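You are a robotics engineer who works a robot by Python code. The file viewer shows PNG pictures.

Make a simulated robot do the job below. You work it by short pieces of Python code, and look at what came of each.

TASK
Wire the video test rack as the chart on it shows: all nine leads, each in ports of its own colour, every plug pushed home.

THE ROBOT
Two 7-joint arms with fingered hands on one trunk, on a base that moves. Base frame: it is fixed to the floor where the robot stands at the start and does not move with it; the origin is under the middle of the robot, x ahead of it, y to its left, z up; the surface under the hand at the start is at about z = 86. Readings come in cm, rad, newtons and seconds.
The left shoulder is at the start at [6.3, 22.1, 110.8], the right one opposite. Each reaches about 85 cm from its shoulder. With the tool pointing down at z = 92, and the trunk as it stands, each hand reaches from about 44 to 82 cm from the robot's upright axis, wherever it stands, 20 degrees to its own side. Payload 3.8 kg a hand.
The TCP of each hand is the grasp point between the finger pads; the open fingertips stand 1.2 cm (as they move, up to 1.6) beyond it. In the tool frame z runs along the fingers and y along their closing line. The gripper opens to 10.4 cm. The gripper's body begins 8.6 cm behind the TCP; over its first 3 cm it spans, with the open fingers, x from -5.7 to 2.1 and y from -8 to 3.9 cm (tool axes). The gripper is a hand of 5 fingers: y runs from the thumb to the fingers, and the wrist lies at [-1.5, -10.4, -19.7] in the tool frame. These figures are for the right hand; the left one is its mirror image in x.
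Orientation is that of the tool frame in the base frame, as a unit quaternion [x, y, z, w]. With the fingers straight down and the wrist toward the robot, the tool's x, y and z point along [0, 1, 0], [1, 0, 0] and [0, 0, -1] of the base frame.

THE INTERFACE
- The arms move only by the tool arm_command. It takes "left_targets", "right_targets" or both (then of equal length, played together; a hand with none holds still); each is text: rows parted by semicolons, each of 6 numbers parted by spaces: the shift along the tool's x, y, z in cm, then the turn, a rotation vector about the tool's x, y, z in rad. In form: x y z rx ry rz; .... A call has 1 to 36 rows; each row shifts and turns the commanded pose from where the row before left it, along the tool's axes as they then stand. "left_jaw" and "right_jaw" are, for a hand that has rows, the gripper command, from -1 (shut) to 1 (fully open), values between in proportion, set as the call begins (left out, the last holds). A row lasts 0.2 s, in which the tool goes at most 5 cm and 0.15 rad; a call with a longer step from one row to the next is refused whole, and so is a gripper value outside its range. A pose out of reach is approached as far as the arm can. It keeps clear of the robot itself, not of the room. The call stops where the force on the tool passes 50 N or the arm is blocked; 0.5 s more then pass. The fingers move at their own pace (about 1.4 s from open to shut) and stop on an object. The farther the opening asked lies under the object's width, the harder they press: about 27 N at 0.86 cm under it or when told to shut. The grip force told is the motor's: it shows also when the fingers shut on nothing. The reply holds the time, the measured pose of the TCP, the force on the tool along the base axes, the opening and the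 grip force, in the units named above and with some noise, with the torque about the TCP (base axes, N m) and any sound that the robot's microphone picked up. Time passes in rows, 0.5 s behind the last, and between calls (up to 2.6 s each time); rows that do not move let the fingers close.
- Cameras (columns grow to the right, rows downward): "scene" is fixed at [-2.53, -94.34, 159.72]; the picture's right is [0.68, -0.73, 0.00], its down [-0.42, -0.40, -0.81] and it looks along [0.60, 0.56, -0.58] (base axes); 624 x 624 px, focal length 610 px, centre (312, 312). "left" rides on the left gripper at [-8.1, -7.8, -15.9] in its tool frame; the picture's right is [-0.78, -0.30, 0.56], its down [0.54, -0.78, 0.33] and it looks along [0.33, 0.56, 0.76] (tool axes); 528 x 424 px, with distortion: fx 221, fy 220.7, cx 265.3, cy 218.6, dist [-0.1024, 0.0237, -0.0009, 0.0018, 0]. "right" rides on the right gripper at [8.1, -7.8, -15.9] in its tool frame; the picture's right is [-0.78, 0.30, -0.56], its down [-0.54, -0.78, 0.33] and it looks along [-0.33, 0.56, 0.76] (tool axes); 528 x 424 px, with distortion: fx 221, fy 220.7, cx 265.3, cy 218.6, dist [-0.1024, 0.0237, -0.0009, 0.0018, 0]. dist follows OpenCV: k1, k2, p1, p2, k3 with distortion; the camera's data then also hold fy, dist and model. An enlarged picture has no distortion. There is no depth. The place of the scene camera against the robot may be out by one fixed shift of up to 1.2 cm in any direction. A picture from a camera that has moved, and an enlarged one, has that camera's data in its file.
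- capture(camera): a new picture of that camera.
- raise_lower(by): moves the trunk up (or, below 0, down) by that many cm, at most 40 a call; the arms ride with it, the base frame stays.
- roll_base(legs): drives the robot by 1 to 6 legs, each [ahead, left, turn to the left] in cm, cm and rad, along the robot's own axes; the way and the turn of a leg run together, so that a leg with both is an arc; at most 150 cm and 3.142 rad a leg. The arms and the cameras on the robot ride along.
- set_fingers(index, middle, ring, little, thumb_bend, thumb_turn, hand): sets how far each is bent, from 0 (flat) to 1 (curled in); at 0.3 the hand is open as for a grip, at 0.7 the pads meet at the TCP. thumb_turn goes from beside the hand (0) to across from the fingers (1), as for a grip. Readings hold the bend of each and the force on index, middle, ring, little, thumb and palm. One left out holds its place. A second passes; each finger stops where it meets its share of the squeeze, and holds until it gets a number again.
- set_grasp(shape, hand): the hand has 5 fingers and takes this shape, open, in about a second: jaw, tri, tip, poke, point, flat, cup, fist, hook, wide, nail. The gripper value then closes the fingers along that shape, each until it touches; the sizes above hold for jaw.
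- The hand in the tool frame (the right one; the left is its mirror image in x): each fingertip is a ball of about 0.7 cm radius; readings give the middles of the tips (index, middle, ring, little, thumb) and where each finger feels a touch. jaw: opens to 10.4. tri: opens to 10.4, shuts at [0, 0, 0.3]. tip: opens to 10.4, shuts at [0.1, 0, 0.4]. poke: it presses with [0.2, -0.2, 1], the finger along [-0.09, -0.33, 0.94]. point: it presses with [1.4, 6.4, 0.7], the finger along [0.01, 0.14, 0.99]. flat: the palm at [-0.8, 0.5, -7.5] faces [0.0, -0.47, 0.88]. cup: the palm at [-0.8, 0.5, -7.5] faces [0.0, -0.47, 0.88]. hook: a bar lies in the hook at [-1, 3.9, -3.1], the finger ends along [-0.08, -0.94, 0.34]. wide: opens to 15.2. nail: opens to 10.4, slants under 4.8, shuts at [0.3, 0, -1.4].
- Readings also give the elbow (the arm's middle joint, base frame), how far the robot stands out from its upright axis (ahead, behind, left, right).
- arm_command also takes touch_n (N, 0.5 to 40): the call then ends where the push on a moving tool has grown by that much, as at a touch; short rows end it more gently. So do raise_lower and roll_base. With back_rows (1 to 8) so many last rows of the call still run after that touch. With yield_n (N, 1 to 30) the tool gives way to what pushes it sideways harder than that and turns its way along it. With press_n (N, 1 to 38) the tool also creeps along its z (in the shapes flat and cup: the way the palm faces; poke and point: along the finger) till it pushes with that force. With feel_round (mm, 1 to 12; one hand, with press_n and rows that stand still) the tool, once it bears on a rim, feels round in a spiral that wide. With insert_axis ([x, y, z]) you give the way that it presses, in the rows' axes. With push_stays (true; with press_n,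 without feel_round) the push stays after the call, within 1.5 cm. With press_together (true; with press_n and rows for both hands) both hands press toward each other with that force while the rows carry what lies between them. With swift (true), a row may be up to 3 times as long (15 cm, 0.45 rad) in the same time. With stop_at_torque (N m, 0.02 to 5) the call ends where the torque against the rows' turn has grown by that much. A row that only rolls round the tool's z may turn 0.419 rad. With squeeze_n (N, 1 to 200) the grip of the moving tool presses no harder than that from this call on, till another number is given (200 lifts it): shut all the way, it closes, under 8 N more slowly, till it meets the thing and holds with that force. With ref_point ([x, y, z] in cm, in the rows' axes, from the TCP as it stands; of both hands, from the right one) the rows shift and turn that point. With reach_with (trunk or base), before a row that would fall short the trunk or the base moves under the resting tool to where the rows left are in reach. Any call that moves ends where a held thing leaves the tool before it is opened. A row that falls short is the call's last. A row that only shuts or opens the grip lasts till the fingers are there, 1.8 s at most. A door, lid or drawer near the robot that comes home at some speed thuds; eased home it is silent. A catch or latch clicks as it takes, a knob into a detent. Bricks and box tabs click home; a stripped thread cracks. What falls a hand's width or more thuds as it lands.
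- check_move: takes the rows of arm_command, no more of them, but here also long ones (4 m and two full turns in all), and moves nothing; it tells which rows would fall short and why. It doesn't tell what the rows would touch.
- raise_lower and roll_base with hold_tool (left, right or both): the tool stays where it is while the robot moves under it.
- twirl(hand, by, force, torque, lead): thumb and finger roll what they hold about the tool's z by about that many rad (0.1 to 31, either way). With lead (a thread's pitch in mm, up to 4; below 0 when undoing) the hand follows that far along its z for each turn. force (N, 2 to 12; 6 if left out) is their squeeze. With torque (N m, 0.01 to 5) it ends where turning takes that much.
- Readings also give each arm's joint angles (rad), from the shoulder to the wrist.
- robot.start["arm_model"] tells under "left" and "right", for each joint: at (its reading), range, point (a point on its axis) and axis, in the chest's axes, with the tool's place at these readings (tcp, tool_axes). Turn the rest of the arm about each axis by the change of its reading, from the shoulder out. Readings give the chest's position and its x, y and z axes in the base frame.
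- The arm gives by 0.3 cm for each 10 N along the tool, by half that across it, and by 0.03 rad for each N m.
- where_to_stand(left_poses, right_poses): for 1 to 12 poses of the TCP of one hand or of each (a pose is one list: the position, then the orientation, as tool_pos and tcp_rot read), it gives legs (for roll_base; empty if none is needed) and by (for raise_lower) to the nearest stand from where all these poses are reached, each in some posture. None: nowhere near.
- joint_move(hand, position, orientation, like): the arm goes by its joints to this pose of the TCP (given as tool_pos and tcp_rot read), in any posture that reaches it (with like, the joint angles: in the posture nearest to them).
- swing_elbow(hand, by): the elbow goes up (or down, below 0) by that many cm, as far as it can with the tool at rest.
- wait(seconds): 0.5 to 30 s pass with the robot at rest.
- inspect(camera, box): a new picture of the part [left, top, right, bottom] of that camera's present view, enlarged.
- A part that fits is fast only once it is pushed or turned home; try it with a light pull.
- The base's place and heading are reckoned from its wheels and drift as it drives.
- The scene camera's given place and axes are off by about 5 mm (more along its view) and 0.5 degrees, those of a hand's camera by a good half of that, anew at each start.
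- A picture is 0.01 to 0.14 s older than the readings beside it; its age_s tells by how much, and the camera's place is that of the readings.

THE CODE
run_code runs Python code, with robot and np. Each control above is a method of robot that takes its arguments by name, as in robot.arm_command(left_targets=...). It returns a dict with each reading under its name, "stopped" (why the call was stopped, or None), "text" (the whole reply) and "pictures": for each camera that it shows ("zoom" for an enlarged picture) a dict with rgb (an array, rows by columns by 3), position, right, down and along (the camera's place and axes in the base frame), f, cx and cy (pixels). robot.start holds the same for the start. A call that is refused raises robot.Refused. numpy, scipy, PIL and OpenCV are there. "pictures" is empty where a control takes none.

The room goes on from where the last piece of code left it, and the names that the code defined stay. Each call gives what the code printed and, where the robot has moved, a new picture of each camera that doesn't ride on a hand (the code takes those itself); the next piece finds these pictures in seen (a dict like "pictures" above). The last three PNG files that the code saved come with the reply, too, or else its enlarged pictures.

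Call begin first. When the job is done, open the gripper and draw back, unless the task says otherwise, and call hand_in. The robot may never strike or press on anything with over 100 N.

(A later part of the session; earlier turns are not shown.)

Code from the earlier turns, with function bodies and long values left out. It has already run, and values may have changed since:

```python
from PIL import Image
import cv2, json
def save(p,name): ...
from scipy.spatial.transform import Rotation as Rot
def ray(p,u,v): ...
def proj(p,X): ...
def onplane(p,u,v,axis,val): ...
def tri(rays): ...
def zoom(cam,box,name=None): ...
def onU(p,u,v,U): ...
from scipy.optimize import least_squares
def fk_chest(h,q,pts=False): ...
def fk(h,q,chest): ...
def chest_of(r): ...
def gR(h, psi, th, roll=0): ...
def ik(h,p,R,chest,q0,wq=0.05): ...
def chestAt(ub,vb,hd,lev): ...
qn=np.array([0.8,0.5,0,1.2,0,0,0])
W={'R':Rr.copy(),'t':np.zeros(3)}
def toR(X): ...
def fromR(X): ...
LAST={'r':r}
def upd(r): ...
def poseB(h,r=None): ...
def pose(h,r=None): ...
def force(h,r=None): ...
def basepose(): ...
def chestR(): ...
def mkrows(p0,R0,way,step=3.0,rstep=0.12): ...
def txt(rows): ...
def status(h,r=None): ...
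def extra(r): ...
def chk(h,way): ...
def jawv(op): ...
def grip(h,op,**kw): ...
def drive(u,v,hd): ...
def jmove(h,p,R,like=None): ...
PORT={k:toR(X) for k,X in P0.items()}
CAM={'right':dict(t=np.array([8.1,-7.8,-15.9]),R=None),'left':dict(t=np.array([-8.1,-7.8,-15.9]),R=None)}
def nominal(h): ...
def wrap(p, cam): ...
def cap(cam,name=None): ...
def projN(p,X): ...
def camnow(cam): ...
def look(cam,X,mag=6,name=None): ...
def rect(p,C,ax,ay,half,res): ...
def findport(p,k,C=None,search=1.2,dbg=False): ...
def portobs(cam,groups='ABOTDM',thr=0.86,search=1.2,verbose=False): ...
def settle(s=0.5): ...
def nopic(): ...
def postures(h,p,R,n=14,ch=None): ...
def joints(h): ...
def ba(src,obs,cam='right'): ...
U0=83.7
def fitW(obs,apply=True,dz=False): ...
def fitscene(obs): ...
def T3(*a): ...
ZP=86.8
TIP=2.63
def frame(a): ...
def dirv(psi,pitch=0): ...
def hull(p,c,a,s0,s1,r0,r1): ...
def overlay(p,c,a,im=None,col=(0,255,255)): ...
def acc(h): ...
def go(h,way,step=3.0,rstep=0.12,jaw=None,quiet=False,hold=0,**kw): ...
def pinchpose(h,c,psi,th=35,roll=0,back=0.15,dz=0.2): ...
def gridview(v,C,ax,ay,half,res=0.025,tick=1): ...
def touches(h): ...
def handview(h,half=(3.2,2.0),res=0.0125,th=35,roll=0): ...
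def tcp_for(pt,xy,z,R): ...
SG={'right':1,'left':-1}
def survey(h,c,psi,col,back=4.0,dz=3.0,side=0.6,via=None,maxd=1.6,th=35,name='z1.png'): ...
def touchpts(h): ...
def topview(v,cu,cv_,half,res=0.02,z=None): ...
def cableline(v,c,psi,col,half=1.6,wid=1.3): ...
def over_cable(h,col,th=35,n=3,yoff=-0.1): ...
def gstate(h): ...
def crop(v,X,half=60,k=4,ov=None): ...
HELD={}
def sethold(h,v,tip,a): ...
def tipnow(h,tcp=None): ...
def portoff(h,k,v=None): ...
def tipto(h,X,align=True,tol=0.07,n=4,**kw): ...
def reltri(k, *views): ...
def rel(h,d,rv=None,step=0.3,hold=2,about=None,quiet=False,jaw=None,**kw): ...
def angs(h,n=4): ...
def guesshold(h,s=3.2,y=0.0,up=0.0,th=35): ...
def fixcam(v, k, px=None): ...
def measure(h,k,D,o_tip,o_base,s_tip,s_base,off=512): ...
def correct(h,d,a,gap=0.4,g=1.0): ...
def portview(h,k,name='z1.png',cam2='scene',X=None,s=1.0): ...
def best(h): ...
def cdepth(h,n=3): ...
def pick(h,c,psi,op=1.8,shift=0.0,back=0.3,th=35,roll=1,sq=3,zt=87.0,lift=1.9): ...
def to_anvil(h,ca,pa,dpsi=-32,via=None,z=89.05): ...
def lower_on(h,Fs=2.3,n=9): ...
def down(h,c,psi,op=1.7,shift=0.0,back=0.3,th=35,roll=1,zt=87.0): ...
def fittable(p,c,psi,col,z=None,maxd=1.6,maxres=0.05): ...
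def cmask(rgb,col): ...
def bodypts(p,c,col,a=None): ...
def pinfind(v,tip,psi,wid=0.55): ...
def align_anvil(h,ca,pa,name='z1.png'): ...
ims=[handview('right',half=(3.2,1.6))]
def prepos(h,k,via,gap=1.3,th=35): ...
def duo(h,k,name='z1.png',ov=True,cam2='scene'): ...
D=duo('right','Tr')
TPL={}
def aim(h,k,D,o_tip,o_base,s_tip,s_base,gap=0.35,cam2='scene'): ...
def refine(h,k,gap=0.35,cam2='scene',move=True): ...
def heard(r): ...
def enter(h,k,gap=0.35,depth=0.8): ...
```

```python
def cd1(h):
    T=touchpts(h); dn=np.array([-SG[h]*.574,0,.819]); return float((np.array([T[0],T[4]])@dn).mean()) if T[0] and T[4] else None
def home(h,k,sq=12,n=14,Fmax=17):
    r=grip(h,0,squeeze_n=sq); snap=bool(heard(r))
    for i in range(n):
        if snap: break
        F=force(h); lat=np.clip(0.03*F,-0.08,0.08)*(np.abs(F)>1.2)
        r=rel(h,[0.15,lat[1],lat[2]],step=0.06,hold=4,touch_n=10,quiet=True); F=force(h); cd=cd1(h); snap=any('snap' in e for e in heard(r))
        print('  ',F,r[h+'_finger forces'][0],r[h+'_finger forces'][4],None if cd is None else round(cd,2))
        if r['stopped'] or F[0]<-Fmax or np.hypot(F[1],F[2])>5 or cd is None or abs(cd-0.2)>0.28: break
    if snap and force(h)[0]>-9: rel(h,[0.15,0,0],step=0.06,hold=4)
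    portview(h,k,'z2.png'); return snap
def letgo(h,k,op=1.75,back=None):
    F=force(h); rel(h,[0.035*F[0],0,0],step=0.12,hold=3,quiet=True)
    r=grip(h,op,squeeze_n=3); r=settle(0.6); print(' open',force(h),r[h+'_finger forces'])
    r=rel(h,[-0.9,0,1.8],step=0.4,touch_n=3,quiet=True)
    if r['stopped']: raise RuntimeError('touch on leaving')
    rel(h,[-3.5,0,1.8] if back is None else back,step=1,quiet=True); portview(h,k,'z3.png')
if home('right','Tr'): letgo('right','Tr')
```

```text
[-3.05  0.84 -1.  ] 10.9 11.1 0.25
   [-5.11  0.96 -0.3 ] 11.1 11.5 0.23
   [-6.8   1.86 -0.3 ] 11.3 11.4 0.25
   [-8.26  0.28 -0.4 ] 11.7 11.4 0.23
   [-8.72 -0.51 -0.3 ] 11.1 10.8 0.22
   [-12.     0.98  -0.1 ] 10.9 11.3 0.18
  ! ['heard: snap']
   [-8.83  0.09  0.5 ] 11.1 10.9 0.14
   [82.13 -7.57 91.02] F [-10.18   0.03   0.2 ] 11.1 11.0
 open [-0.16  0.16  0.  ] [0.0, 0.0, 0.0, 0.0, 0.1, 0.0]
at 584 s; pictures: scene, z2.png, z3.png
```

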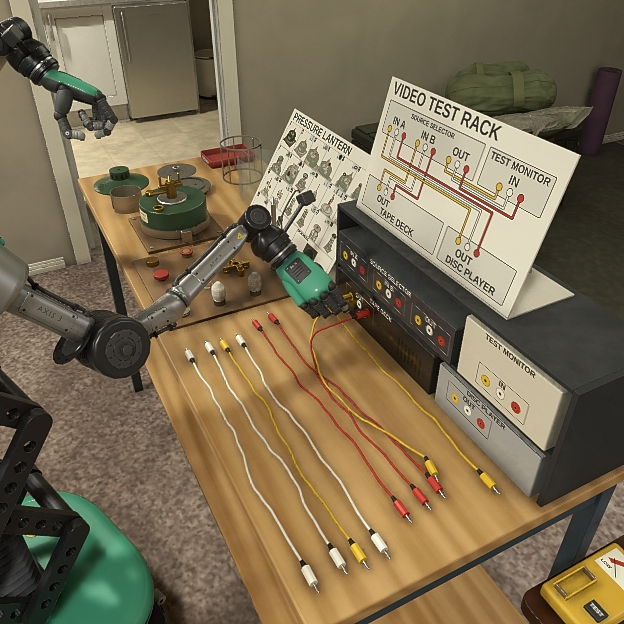

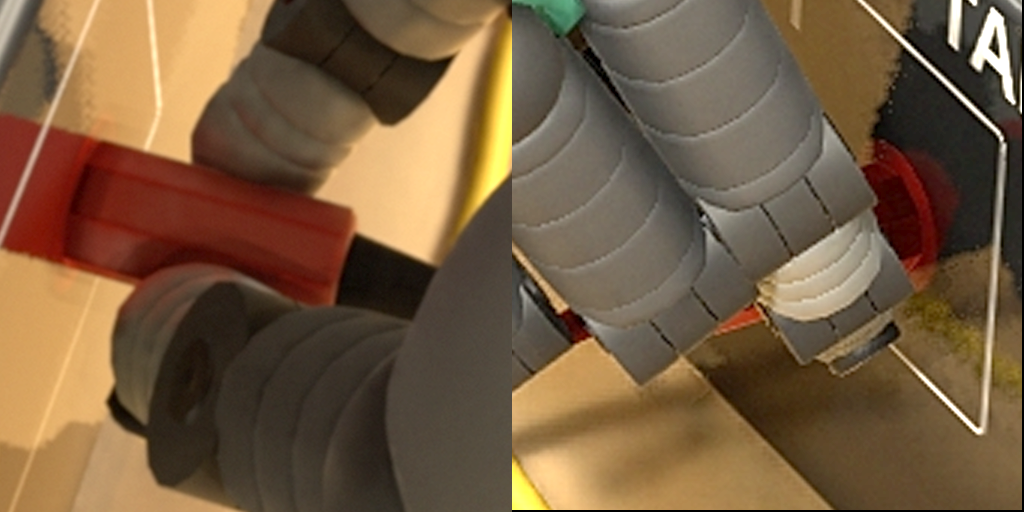

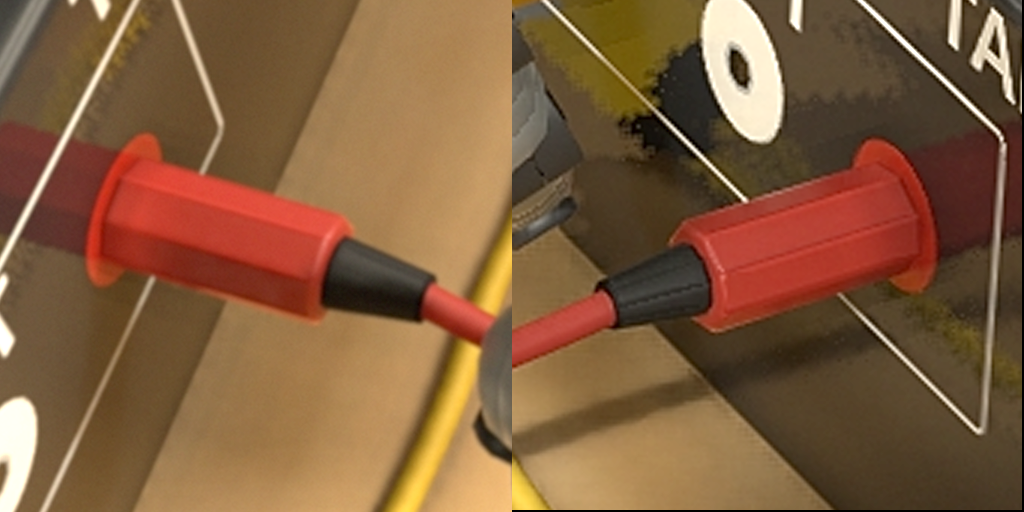

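```python
def close_light(h):
    for op in (0.7,0.75,0.6,0.7):
        r=grip(h,op,squeeze_n=3); r=settle(0.8); f=r[h+'_finger forces']; cd=cdepth(h,2); print(' close',op,force(h),gstate(h),cd)
        if 1.2<min(f[0],f[4]) and max(f[0],f[4])<4.6: return
        grip(h,1.65); settle(0.5)
    raise RuntimeError('no light grip')
def take(h,c,psi,op=1.7,shift=0.0,lift=1.9,back=0.3):
    down(h,c,psi,op=op,shift=shift,back=back)
    F=force(h)[2]
    if F<2: rel(h,[0,0,-0.08],quiet=True,hold=3)
    im0=handview(h,half=(3.2,1.6)); close_light(h)
    r=rel(h,[0,0,lift],step=0.5,quiet=True); cd=cdepth(h,2); print(' held',gstate(h),cd)
    Image.fromarray(np.hstack([im0,handview(h,half=(3.2,1.6))])).save('z2.png')
    if cd is None or cd>0.62: raise RuntimeError('poor hold')
def seat(h):
    F=lower_on(h); ims=[handview(h,half=(3.2,1.6))]
    if F<1.5: raise RuntimeError('no anvil contact')
    for i in range(8):
        r=rel(h,[0,0,-0.08],step=0.08,hold=5,quiet=True); cd=cdepth(h,3); print('  ',force(h),LAST['r'][h+'_finger forces'][0],cd)
        if cd is None or cd<0.285 or force(h)[2]>10: break
    if cd is not None and cd>0.2 and force(h)[2]<10: rel(h,[0,0,-0.04],step=0.08,hold=5,quiet=True)
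    r=rel(h,[0,0,1.0],step=0.2,hold=2,quiet=True); cd=cdepth(h,3); print(' seated',gstate(h),cd); ims.append(handview(h,half=(3.2,1.6)))
    Image.fromarray(np.hstack(ims)).save('z3.png')
    if cd is None or abs(cd-0.2)>0.15: raise RuntimeError('not seated')
    grip(h,0.3,squeeze_n=6)
r=go('right',[([70,-5,97],gR('right',45,35)),([63,-4,93],gR('right',88,35))],hold=3,quiet=True)
v=look('right',[62,2,ZP],2.5); Image.fromarray(topview(v,61,0,(8,9),0.03)).save('z3.png')
v=look('right',[64.9,4.2,ZP],4.5); ca,pa=fittable(v,[64.9,4.2],90,'r')
c,psi=survey('right',[60.2,0.8],90,'w')
```

```text
plug r [64.95  4.14 86.8 ] psi 92.1 res 0.040
plug w [60.08  1.   86.8 ] psi 90.0 res 0.020
at 589 s; pictures: scene, z3.png, z1.png
```

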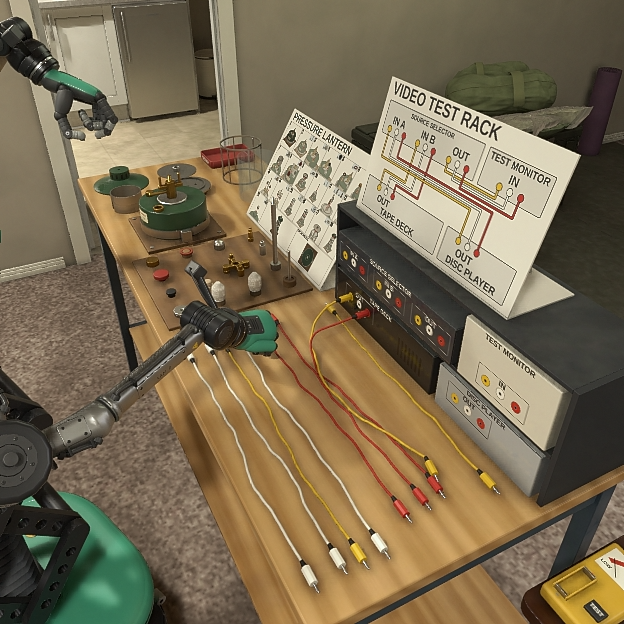

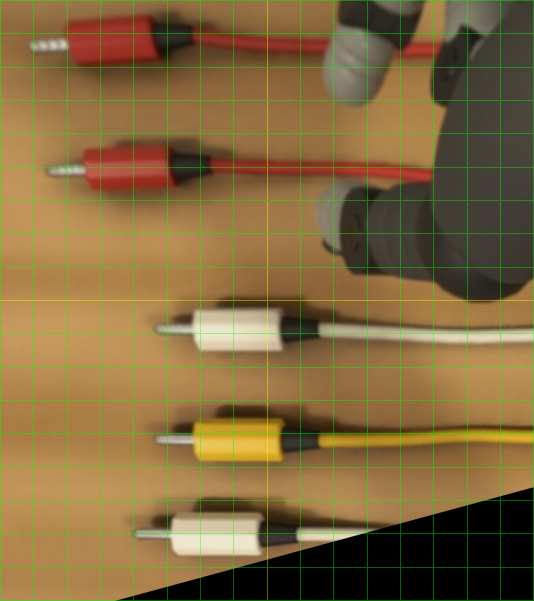

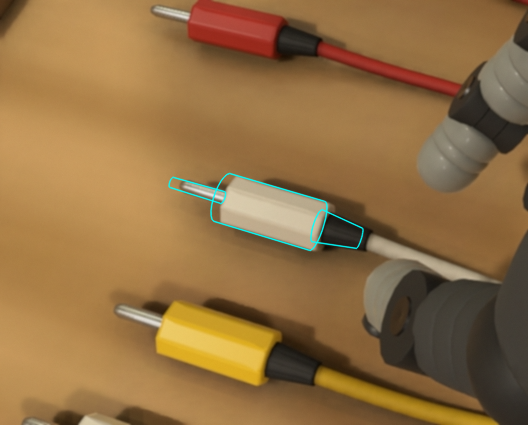

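```python
def pinfix(v,c,psi):
    t=pinfind(v,c+TIP*dirv(psi),psi)
    if t is None: print('  (no pin seen)'); return c
    e=(t-TIP*dirv(psi)-c)@dirv(psi); print('  pin says %.2f'%e)
    return c+e*dirv(psi) if abs(e)<0.45 else c
def survey(h,c,psi,col,back=4.0,dz=3.0,side=0.6,via=None,maxd=1.6,th=35,name='z1.png'):
    c=np.array([c[0],c[1],ZP]); p,R=pinchpose(h,c,psi,th,0,back=back,dz=dz); p=p-side*R[:,1]
    r=go(h,(via or [])+[(p,R)],hold=3,quiet=True)
    if r['stopped']: raise RuntimeError('stopped')
    v=look(h,c,4.5); save(v,name); c,psi=fittable(v,c,psi,col,maxd=maxd); c=pinfix(v,c,psi)
    Image.fromarray(overlay(v,c,dirv(psi))).save(name); return c,psi
c=pinfix(look('right',c,4.5),c,psi)
take('right',c,psi,op=1.65)
to_anvil('right',ca,pa,dpsi=-25); align_anvil('right',ca,pa); seat('right')
```

```text
pin says -0.23
  ! ["stopped in row 7 (right hand): the force on the tool changed by as much as was asked; the commanded pose now lies on the row's line, as far along as the tool got"]
 down z 87.23 [0.09 0.03 1.9 ] [0.2, 0.0, 0.1, 0.0, 1.4, 0.0]
 close 0.7 [ 0.9  -1.06  1.6 ] op 1.69 gf 2.6 f [0.7, 0.0, 0.0, 0.0, 2.2, 0.0] tips [0.11 1.18 0.27] [ 0.06 -1.3   0.19] dist 2.48 ang [18, 76] 0.6207425
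 close 0.75 [-0.22 -0.29  1.2 ] op 1.47 gf 3.1 f [1.5, 0.1, 0.1, 0.0, 2.9, 0.0] tips [0.2  1.13 0.24] [ 0.12 -1.16  0.18] dist 2.29 ang [23, 66] 0.49883749999999993
 held op 1.04 gf 3.2 f [1.9, 0.0, 0.0, 0.0, 1.7, 0.0] tips [0.11 1.22 0.44] [ 0.17 -1.22  0.35] dist 2.44 ang [12, 16] 0.4381825
 over anvil [0.08 0.07 0.02] op 0.90 gf 3.2 f [1.9, 0.1, 0.1, 0.0, 1.7, 0.1] tips [0.07 1.16 0.4 ] [ 0.01 -1.23  0.25] dist 2.40 ang [19, 19]
 anvil off [-0.04 -0.2   0.  ]
 anvil off [ 0.1  -0.02  0.  ]
 on anvil i 2 z 88.46 [0.02 0.54 2.6 ] op 1.12 gf 2.5 f [2.9, 0.1, 0.0, 0.1, 3.0, 0.0] tips [0.13 1.16 0.4 ] [ 0.09 -1.06  0.23] dist 2.23 ang [12, 31]
   [-0.15 -0.48  3.9 ] 3.5 0.3516216666666666
   [-1.45 -0.09  4.1 ] 3.5 0.37838499999999997
   [-0.6 -0.1  6.1] 3.6 0.3419033333333333
   [-0.53 -0.61  5.7 ] 3.7 0.3315433333333333
   [0.87 0.84 3.6 ] 3.5 0.22829333333333335
 seated op 0.85 gf 2.6 f [2.8, 0.0, 0.0, 0.0, 2.8, 0.2] tips [0.13 1.21 0.37] [ 0.1  -1.19  0.29] dist 2.40 ang [6, 11] 0.28795666666666664
at 633 s; pictures: scene, z2.png, z1.png, z3.png
```

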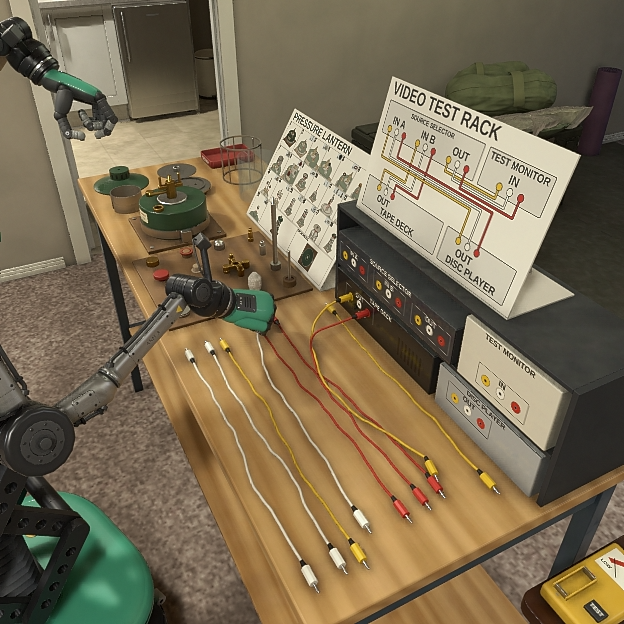

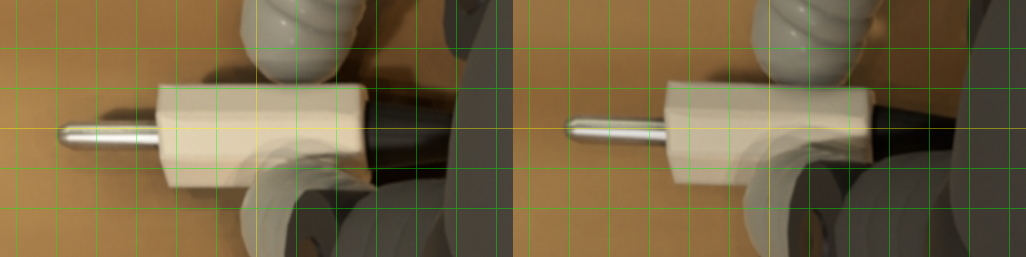

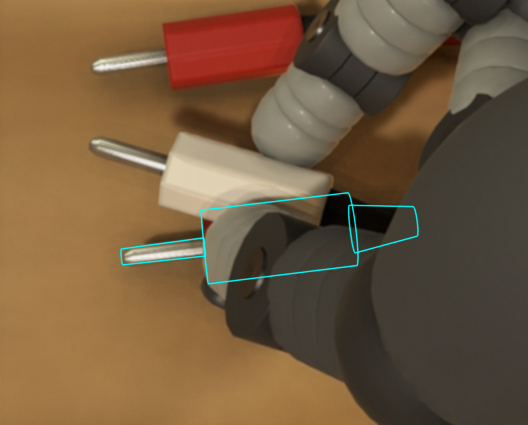

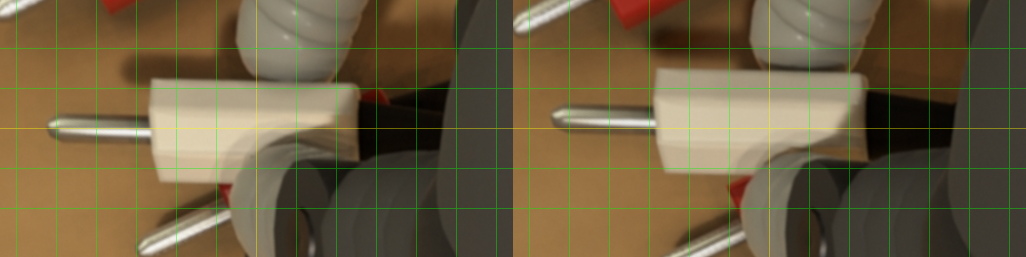

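```python
prepos('right','Tw',[([66,2,92.5],gR('right',60,35)),([70,-3,94],gR('right',30,35)),([75,-4.2,93.5],gR('right',5,35))])
D=duo('right','Tw')
```

```text
right p [79.11 -4.31 91.05] F [ 0.17 -0.47 -0.6 ] op 1.03 gf 2.9 stop None err [-0.06  0.05  0.04] 0.39
op 1.03 gf 2.9 f [3.2, 0.1, 0.0, 0.0, 3.2, 0.0] tips [0.1  1.14 0.33] [-0.03 -1.2   0.3 ] dist 2.34 ang [-3, 3]
at 641 s; pictures: scene, z1.png
```

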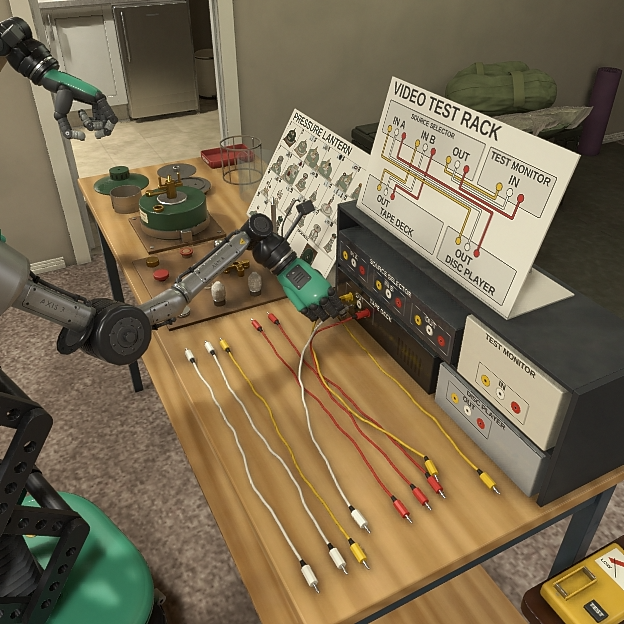

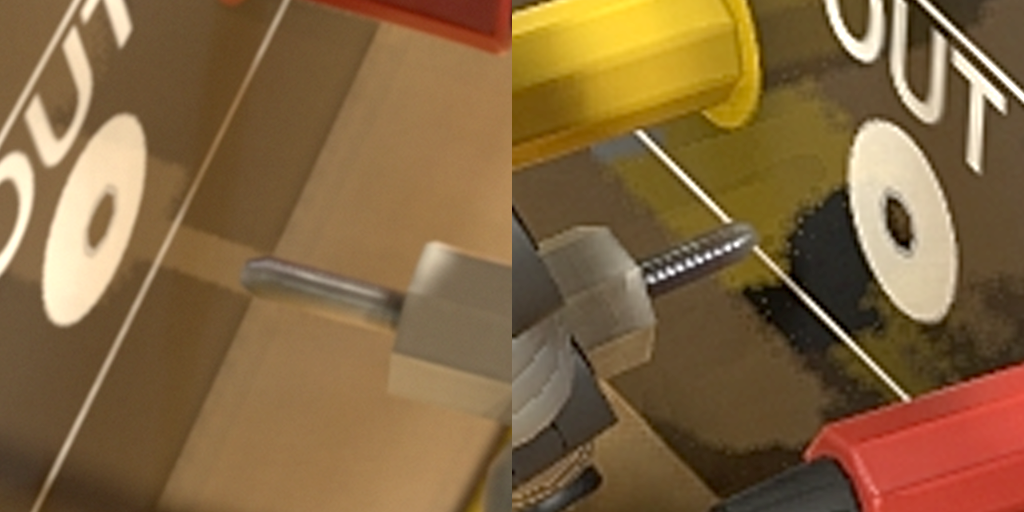

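```python
def plug_in(h,k,D,*px,op=1.6,cam2='scene',back=None):
    aim(h,k,D,*px,cam2=cam2); s=enter(h,k)
    if s<0.55: print('ENTRY STOPPED EARLY'); return False
    if not home(h,k): print('NO SNAP'); return False
    letgo(h,k,op=op,back=back); return True
plug_in('right','Tw',D,(241,273),(400,311),(757,235),(643,278))
```

```text
tip-hole [-1.33  0.15  0.18] miss 0.02 yaw 3.9 pitch 0.9 camfix [-0.07 -0.12  0.02] [-0. -0. -0.]
in tool (array([ 2.76, -0.35,  1.86]), array([ 0.83, -0.06,  0.56]))
   [79.82 -4.39 90.97] F [ 0.51 -0.56  0.  ] 3.2 3.2
refined tip-hole [-0.65  0.   -0.03] miss 0.01 match [0.78 0.8 ]
  depth -0.15 [ 0.6  -0.21 -0.3 ] 2.9 2.9
  depth 0.05 [-0.18  1.1   0.  ] 3.0 3.1
  depth 0.25 [-1.7  -0.28  0.3 ] 2.9 3.4
  depth 0.45 [-1.7  -0.28  0.1 ] 5.7 5.9
  depth 0.65 [-3.2   0.68  0.6 ] 5.9 5.9
op 1.06 gf 5.9 f [5.9, 0.1, 0.0, 0.0, 5.9, 0.1] tips [0.17 1.08 0.32] [-0.03 -1.14  0.32] dist 2.23 ang [8, 0] 0.2645475
   [-3.98 -0.12 -0.5 ] 10.9 11.2 0.15
   [-6.29 -0.51 -0.2 ] 10.8 11.3 0.19
   [-6.62  0.75 -0.4 ] 11.0 12.1 0.16
   [-8.61  0.37 -0.6 ] 11.0 12.1 0.17
   [-10.1    1.01   0.1 ] 10.6 12.6 0.13
   [-11.46   0.96   0.  ] 11.0 12.7 0.22
   [-12.72   0.31   0.4 ] 11.2 12.7 0.2
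  ! ['heard: snap']
   [-9.58  1.62  1.1 ] 10.2 12.9 0.2
 open [0.28 0.42 0.7 ] [0.5, 0.1, 0.1, 0.0, 0.0, 0.1]
at 673 s; pictures: scene, z1.png, z2.png, z3.png
```

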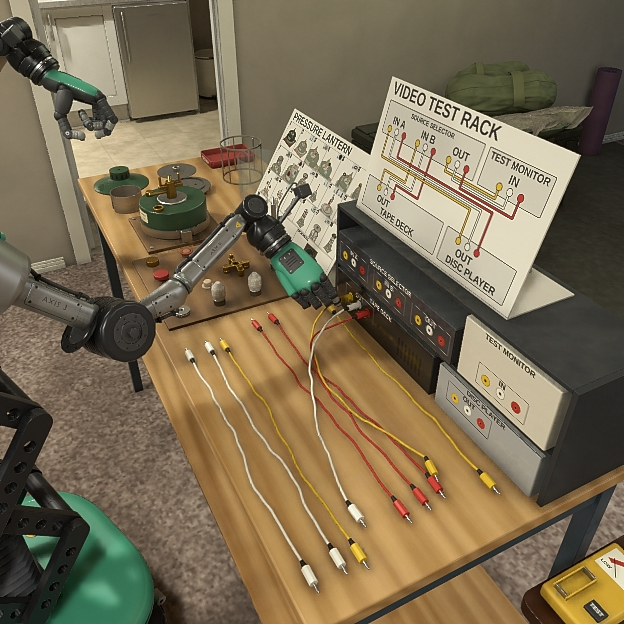

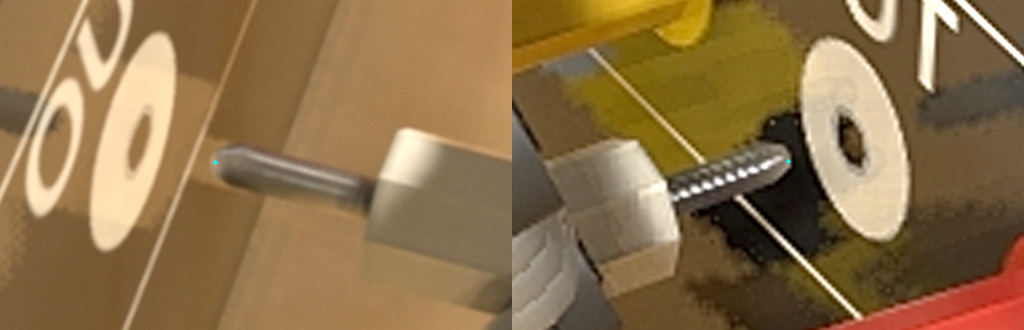

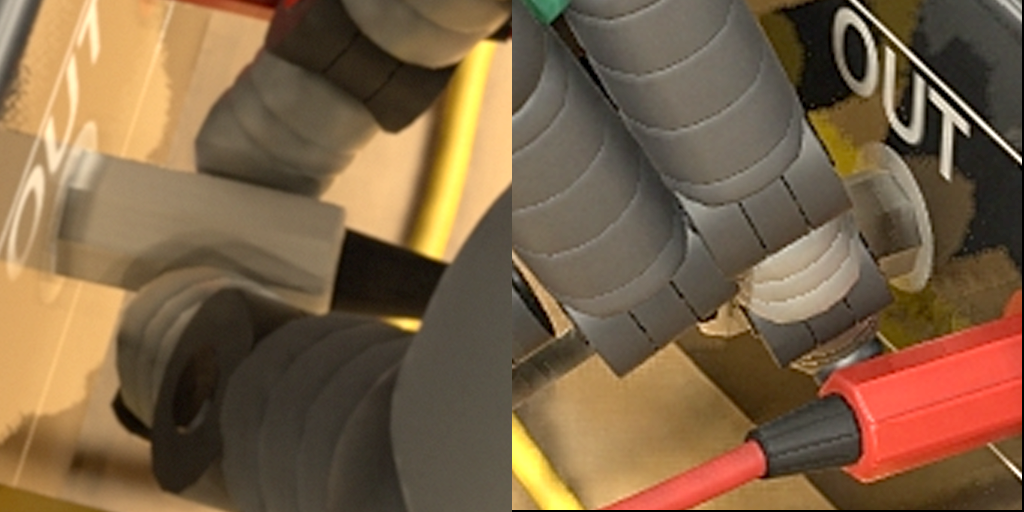

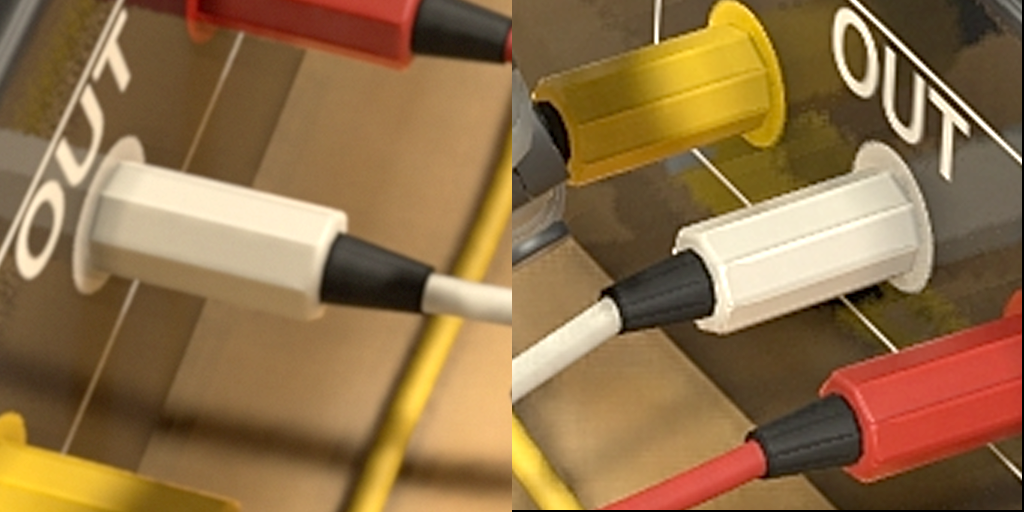

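```python
r=go('right',[([70,-6,104],gR('right',20,35)),([56,-14,120],gR('right',60,35))],hold=2); joints('right')
v=cap('right','r.png')
r=go('right',[([52,-16,122],gR('right',0,20))],hold=2); joints('right')
v=cap('right','z1.png')
```

```text
right p [ 55.97 -13.63 119.99] F [0.34 0.23 0.1 ] op 1.63 gf 0.1 stop None err [-0.03  0.37 -0.01] 0.61
   q [ 0.2   0.74  0.75  2.42  0.88 -1.94  1.12] elbow [ 29.03 -26.93 104.8 ] chest z 124.87
  ! ['right hand out of reach, approached as far as the arm can: row 7 (row 7: joint 1, 6 at its end (1 is at the shoulder); short by 0.4 cm and 0.087 rad)']
right p [ 53.4  -15.35 121.03] F [-0.17 -1.01 -0.4 ] op 1.63 gf 0.0 stop None err [ 1.4   0.65 -0.97] 23.02
   q [-1.03  1.45  1.62  2.44  1.16 -2.01  2.17] elbow [ 26.23 -36.69 125.33] chest z 125.43
at 679 s; pictures: scene, r.png, z1.png
```

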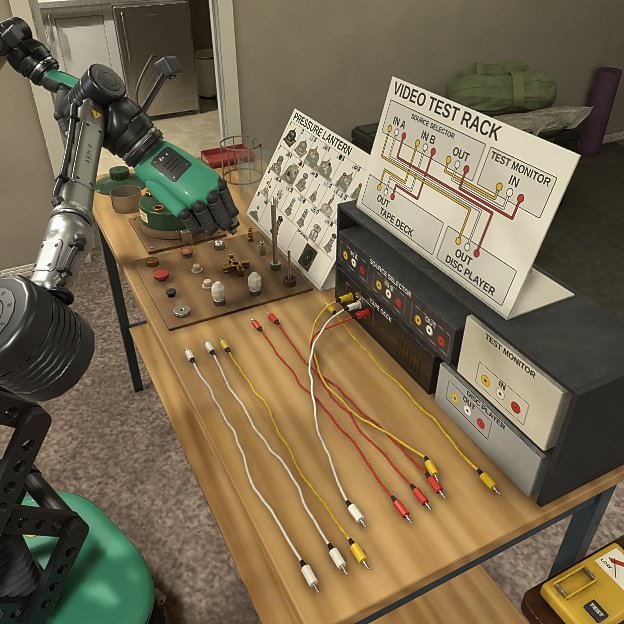

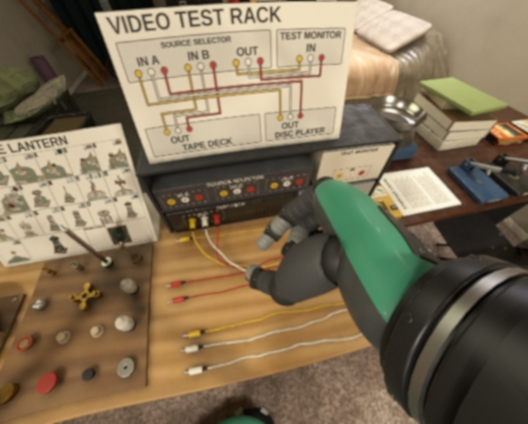

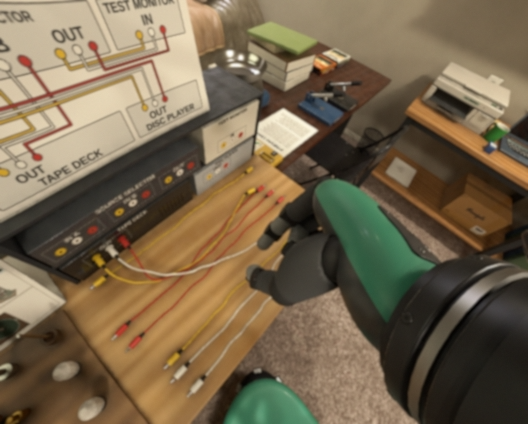

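```python
for uv in [(470,262),(372,172),(350,178)]: print(onplane(v,*uv,2,2))
p=np.array([48,-38,120.]); R=gR('right',20,0)
q,e=ik('right',p,R,chestR(),qn); print(q,e)
r=jmove('right',p,R,like=q); settle(0.5)
v=cap('right','r.png')
im=v['rgb'].copy()
for vv in range(-10,-131,-20):
    for uu in range(-30,51,20):
        X=np.array([uu,vv,0.])
        if (X-v['position'])@v['along']/np.linalg.norm(X-v['position'])>0.55:
            a,b=projN(v,X); cv2.circle(im,(int(a),int(b)),2,(0,255,255),-1); cv2.putText(im,'%d,%d'%(uu,vv),(int(a),int(b)),0,0.25,(255,255,0),1)
Image.fromarray(im).resize((792,636)).save('r.png')
```

```text
[ -63.22 -177.85    2.  ]
[  47.88 -199.81    2.  ]
[  60.18 -174.22    2.  ]
[-1.14  1.07  1.77  2.13  0.98 -2.    1.26] 1.0565087157112585
right p=[ 48.02 -38.05 120.03] F=[ 0.43 -0.91  0.1 ] op=1.63 gf=0.1 stop=None [] [ 1.08  2.31 -0.84  2.11  1.39 -1.59  1.47] elbow [ 10.99 -35.28 136.03]
at 684 s; pictures: scene, r.png
```

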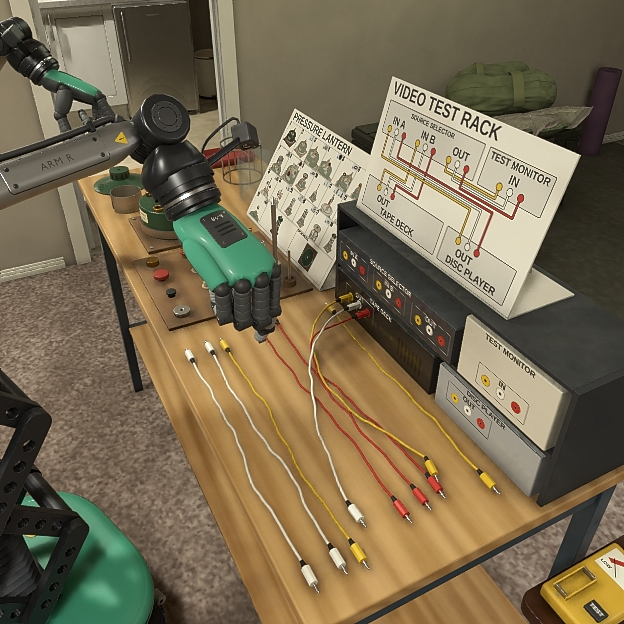

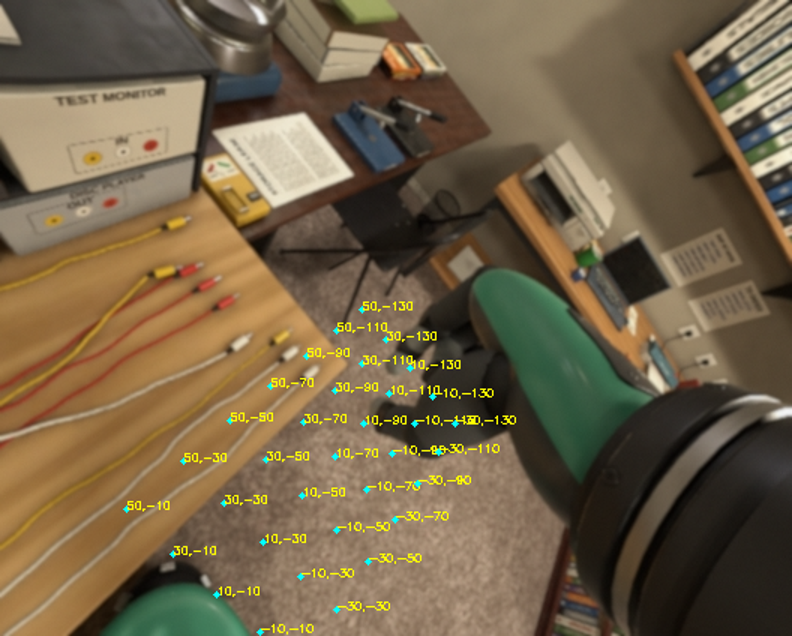

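```python
r=drive(7,-50,-20); settle(0.5)
r=upd(robot.set_grasp(shape='tip',hand='left')); r=grip('left',1.7)
print(pose('left')[0],pose('right')[0]); joints('left')
p=np.array([62,-38,114.]); R=gR('left',-55,30)
q,e=ik('left',p,R,chestR(),qn); print(q,e)
r=jmove('left',p,R,like=q); settle(1)
v=cap('left','l.png')
LO=portobs('left',verbose=True,search=2.5)
```

```text
base [  7.36 -50.61 -21.07] None [] [46.8, 36.8, 47.4, 64.2]
[ 45.84 -61.7  119.87] [   6.21 -114.52  120.  ]
   q [ 1.13  0.71 -0.62  2.11  1.41 -1.52  0.8 ] elbow [ 44.01 -22.32 116.22] chest z 125.15
[ 0.48  0.33  0.15  2.32  0.09 -2.    1.05] 0.0020097250059024296
left p=[ 62.09 -38.03 114.07] F=[-0.25 -0.19  0.3 ] op=1.48 gf=0.1 stop=None [] [ 0.45  1.18 -0.12  2.32  0.76 -1.67  1.77] elbow [ 33.81  -8.3  115.85]
Ay [ 0.   -2.39  1.01] 0.93
Aw [ 0.   -2.26  0.98] 0.91
Ar [ 0.   -2.13  0.95] 0.94
By [ 0.   -1.91  0.9 ] 0.94
Bw [ 0.   -1.81  0.87] 0.92
Br [ 0.   -1.71  0.84] 0.95
Oy [ 0.   -1.54  0.78] 0.95
Ow [ 0.   -1.46  0.75] 0.92
Or [ 0.   -1.38  0.72] 0.96
Ty [ 0.    2.25 -0.61] 0.47
Tw [0.   0.82 1.25] 0.37
Tr [ 0.   -0.73 -1.46] 0.39
Dy [ 0.   -1.26  0.89] 0.95
Dw [ 0.   -1.2   0.84] 0.75
Dr [ 0.   -1.16  0.82] 0.95
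My [ 0.   -1.19  0.61] 0.92
Mw [ 0.   -1.15  0.58] 0.83
Mr [ 0.   -1.12  0.55] 0.93
at 697 s; pictures: scene, l.png
```

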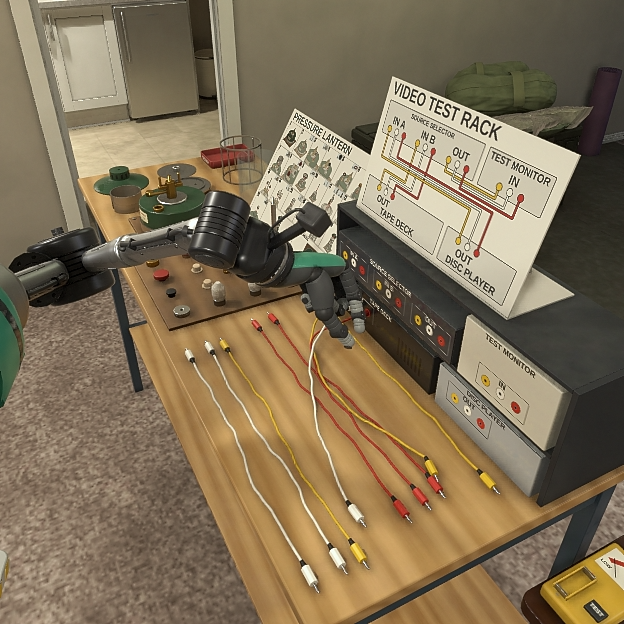

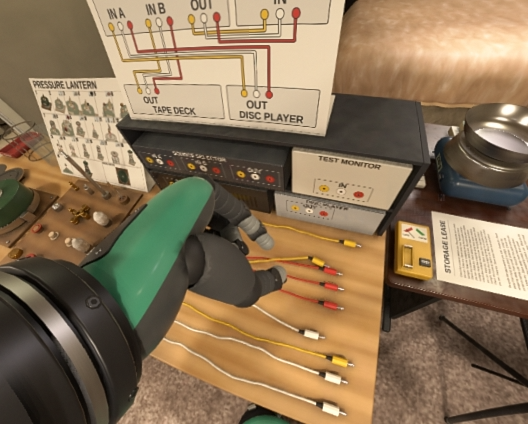

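```python
LO=[o for o in LO if o['sc']>0.9]
fitW(LO)
for p,R in [([72,-36,99],gR('left',-90,35)),([70,-25,101],gR('left',-70,45,20)),([68,-18,104],gR('left',-45,50,10)),([75,-20,99],gR('left',0,40)),([76,-36,97],gR('left',0,35)),([68,-44,102],gR('left',-35,20,-15)),([70,-40,103],gR('left',-60,5,0)),([70,-30,103],gR('left',-20,55,0))]:
    r=go('left',[(p,R)],quiet=True,hold=2); settle(0.5)
    o=[a for a in portobs('left','ABODM',search=1.5) if a['sc']>0.9]; LO+=o; print(len(o),end=' '); joints('left')
    if r['stopped']: break
def calib(h,obs,wz=0.3):
    c=CAM[h]; yaw0=np.arctan2(W['R'][1,0],W['R'][0,0]); c0=np.array([U0,-25,95.]); b0=fromR(c0); b0[2]=95
    def mk(x):
        R=Rot.from_euler('z',yaw0+x[9]).as_matrix(); return c['t0']+x[:3],c['R0']@Rot.from_rotvec(x[3:6]).as_matrix(),R,b0+x[6:9]-R@c0
    def f(x):
        t,Rc,R,tw=mk(x); out=[]
        for o in obs:
            pb,Rb=o['tcpB']; d=(Rb@Rc).T@(R@PORT[o['k']]+tw-pb-Rb@t); out.append((d[:2]/d[2]-o['xy'])*d[2])
        return np.r_[np.ravel(out),0.05*x[:3],2*x[3:6],wz*x[8]]
    s=least_squares(f,np.zeros(10),loss='soft_l1',f_scale=0.1); res=f(s.x)[:2*len(obs)]
    print('rms %.3f'%np.sqrt(np.mean(res**2)),'dt',s.x[:3],'dr',np.degrees(s.x[3:6]),'W',s.x[6:9],np.degrees(s.x[9])); return mk(s.x)
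a_=calib('left',LO,0.1); b_=calib('left',LO,30)
nopic()
```

```text
fitW n 13 shift [ 0.3 -1.3  0. ] yaw -0.44 rms 0.029
6    q [ 0.31  1.03 -0.17  1.64  1.19 -0.87  0.69] elbow [ 31.66  -9.6  110.79] chest z 125.12
10    q [-0.4   0.86  0.46  1.92  0.84 -0.45  0.89] elbow [ 19.82  -6.86 107.61] chest z 125.23
13    q [-0.3   0.57  0.64  2.08  0.46 -0.86  1.25] elbow [ 17.42 -11.95 102.21] chest z 125.26
9    q [ 0.38  0.37  0.15  1.68 -0.45 -1.54  1.86] elbow [ 31.74 -24.2  100.55] chest z 125.18
10    q [ 0.63  0.2  -0.17  1.41 -0.58 -1.72  2.05] elbow [ 35.52 -32.02 102.7 ] chest z 125.22
13    q [ 0.6   0.2  -0.08  1.78 -0.11 -1.95  1.42] elbow [ 35.14 -31.59 102.37] chest z 125.23
10    q [ 0.65  0.4  -0.2   1.75 -0.02 -1.84  0.96] elbow [ 37.19 -26.35 104.39] chest z 125.23
13    q [ 0.09  0.25  0.15  2.11 -0.39 -1.29  1.79] elbow [ 23.56 -24.56  97.23] chest z 125.23
rms 0.066 dt [0.04 0.02 0.25] dr [-0.33 -0.4   0.05] W [-0.27  0.33 -0.18] 0.0032326793635266385
rms 0.072 dt [-0.1   0.03  0.12] dr [-0.37 -0.49 -0.11] W [-0.28  0.36 -0.  ] 0.18693498249822327
at 716 s; pictures: scene, none.png
```

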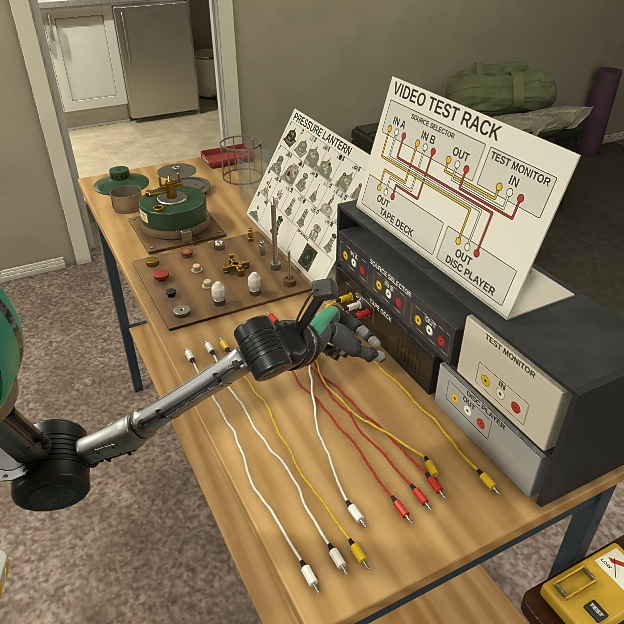

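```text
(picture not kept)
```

```python
t,Rc,Rw,tw=a_; CAM['left']['t']=t+0.2*np.array([-.574,0,-.819]); CAM['left']['R']=Rc; W['R']=Rw; W['t']=np.array([tw[0],tw[1],0.])
fitW(LO[-40:],apply=False)
r=go('left',[([70,-32,98],gR('left',-60,40)),([68,-35,95],gR('left',-85,35))],hold=3)
v=look('left',[68,-46,ZP],1.8); Image.fromarray(topview(v,67,-46,(10,16),0.04)).save('z1.png')
v=look('left',[71,-45,ZP],4); Image.fromarray(topview(v,71,-45,(6,6),0.02)).save('z2.png')
```

```text
fitW n 40 shift [0.04 0.01 0.  ] yaw 0.0 rms 0.069
left p [ 68.27 -35.05  94.92] F [-0.54 -1.47  0.2 ] op 1.48 gf 0.1 stop None err [ 0.27 -0.05 -0.08] 0.41
at 719 s; pictures: scene, z1.png, z2.png
```

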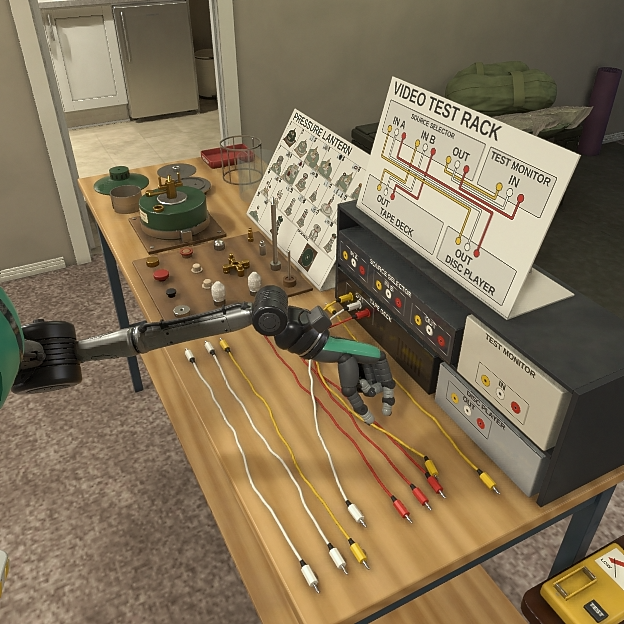

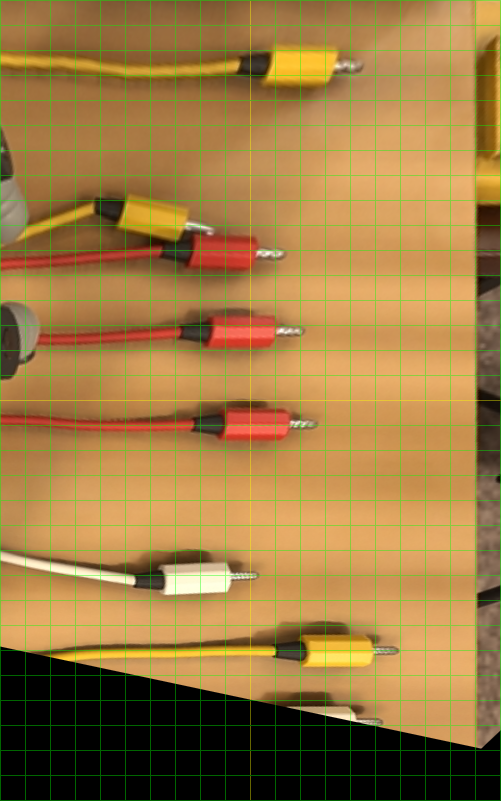

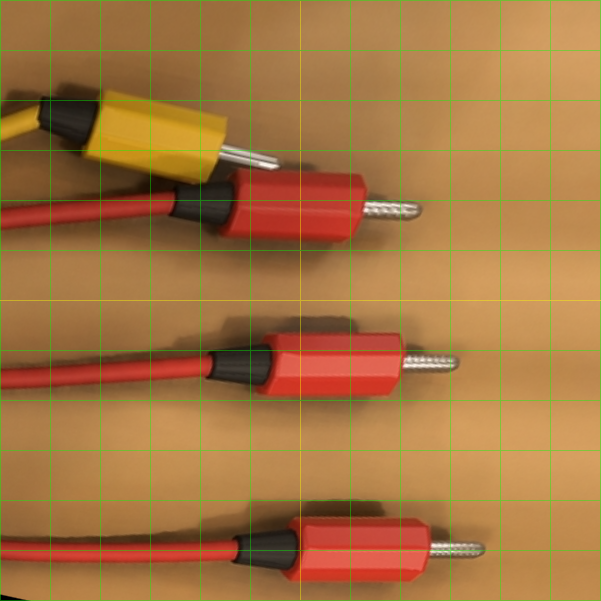

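```python
def nudge(h,fi,xy,d,psi,z=87.5,op=None,roll=-1,after=None):
    if op: grip(h,op); settle(0.5)
    R=gR(h,psi,35,roll*SG[h]); t=np.array(LAST['r'][h+'_fingertips'][fi]); p=tcp_for(t,xy,z,R)
    go(h,[(np.r_[p[:2],max(acc(h)[0][2],z+3)],R),(p+[0,0,3],R)],hold=2,quiet=True); go(h,[(p+[0,0,1.6],R)],hold=2,quiet=True)
    r=go(h,[(p,R)],step=0.3,touch_n=2,hold=1,quiet=True); print('down',acc(h)[0],touches(h))
    if not r['stopped']: r=rel(h,[d[0],d[1],0],step=0.4,touch_n=3,hold=1); print(touches(h))
    n=np.array([d[0],d[1],0.]); rel(h,-0.2*n/np.linalg.norm(n)+[0,0,3],step=0.6,quiet=True)
nudge('left',4,[72.75,-41.5],[2.2,-0.4],-72,z=87.72)
r=go('left',[([73,-36,92],gR('left',-85,35))],hold=3,quiet=True)
v=look('left',[73,-44,ZP],3.5); Image.fromarray(topview(v,73,-44,(6,6),0.02)).save('z2.png')
```

```text
down [ 74.34 -40.85  87.82] []
  ! ["stopped in row 6 (left hand): the force on the tool changed by as much as was asked; the commanded pose now lies on the row's line, as far along as the tool got"]
   [ 75.99 -41.13  87.96] F [-0.15 -0.48  1.5 ] 0.0 1.4
['left_touch: [-, -, -, -, [0.24, -1.45, 0.77]]']
at 728 s; pictures: scene, z2.png
```

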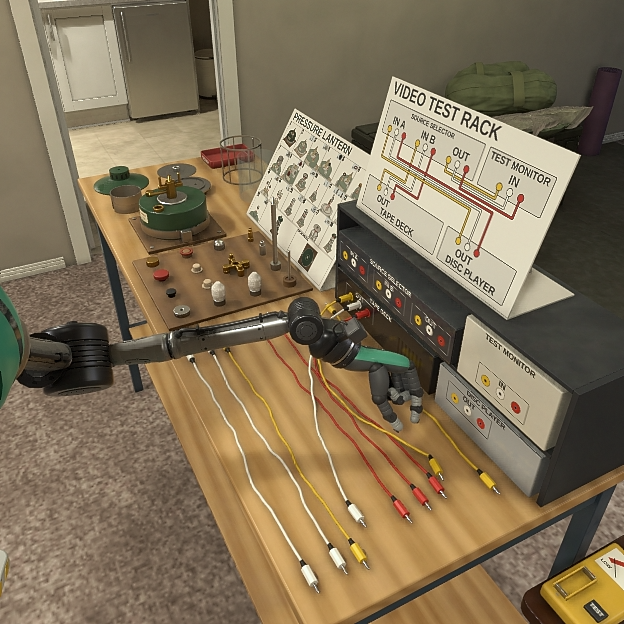

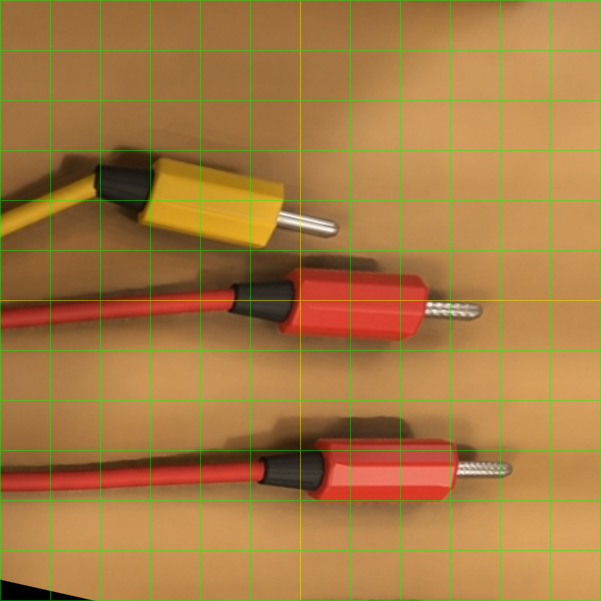

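```python
nudge('left',4,[73.7,-41.6],[1.3,-0.1],-82,z=87.38)
c,psi=survey('left',[76.0,-42.3],-100,'y',back=4.5,side=1.2)
v=look('left',[72.85,-45.1,ZP],4.5); ca,pa=fittable(v,[72.85,-45.1],-93,'r'); ca=pinfix(v,ca,pa)
```

```text
down [ 75.4  -41.37  87.44] []
   [ 76.56 -41.36  87.33] F [-0.18 -0.38  0.7 ] 0.1 0.2
[]
plug y [ 76.38 -42.03  86.8 ] psi -76.2 res 0.019
  pin says -0.04
plug r [ 72.98 -44.96  86.8 ] psi -93.6 res 0.010
  pin says 0.02
at 736 s; pictures: scene, z1.png
```

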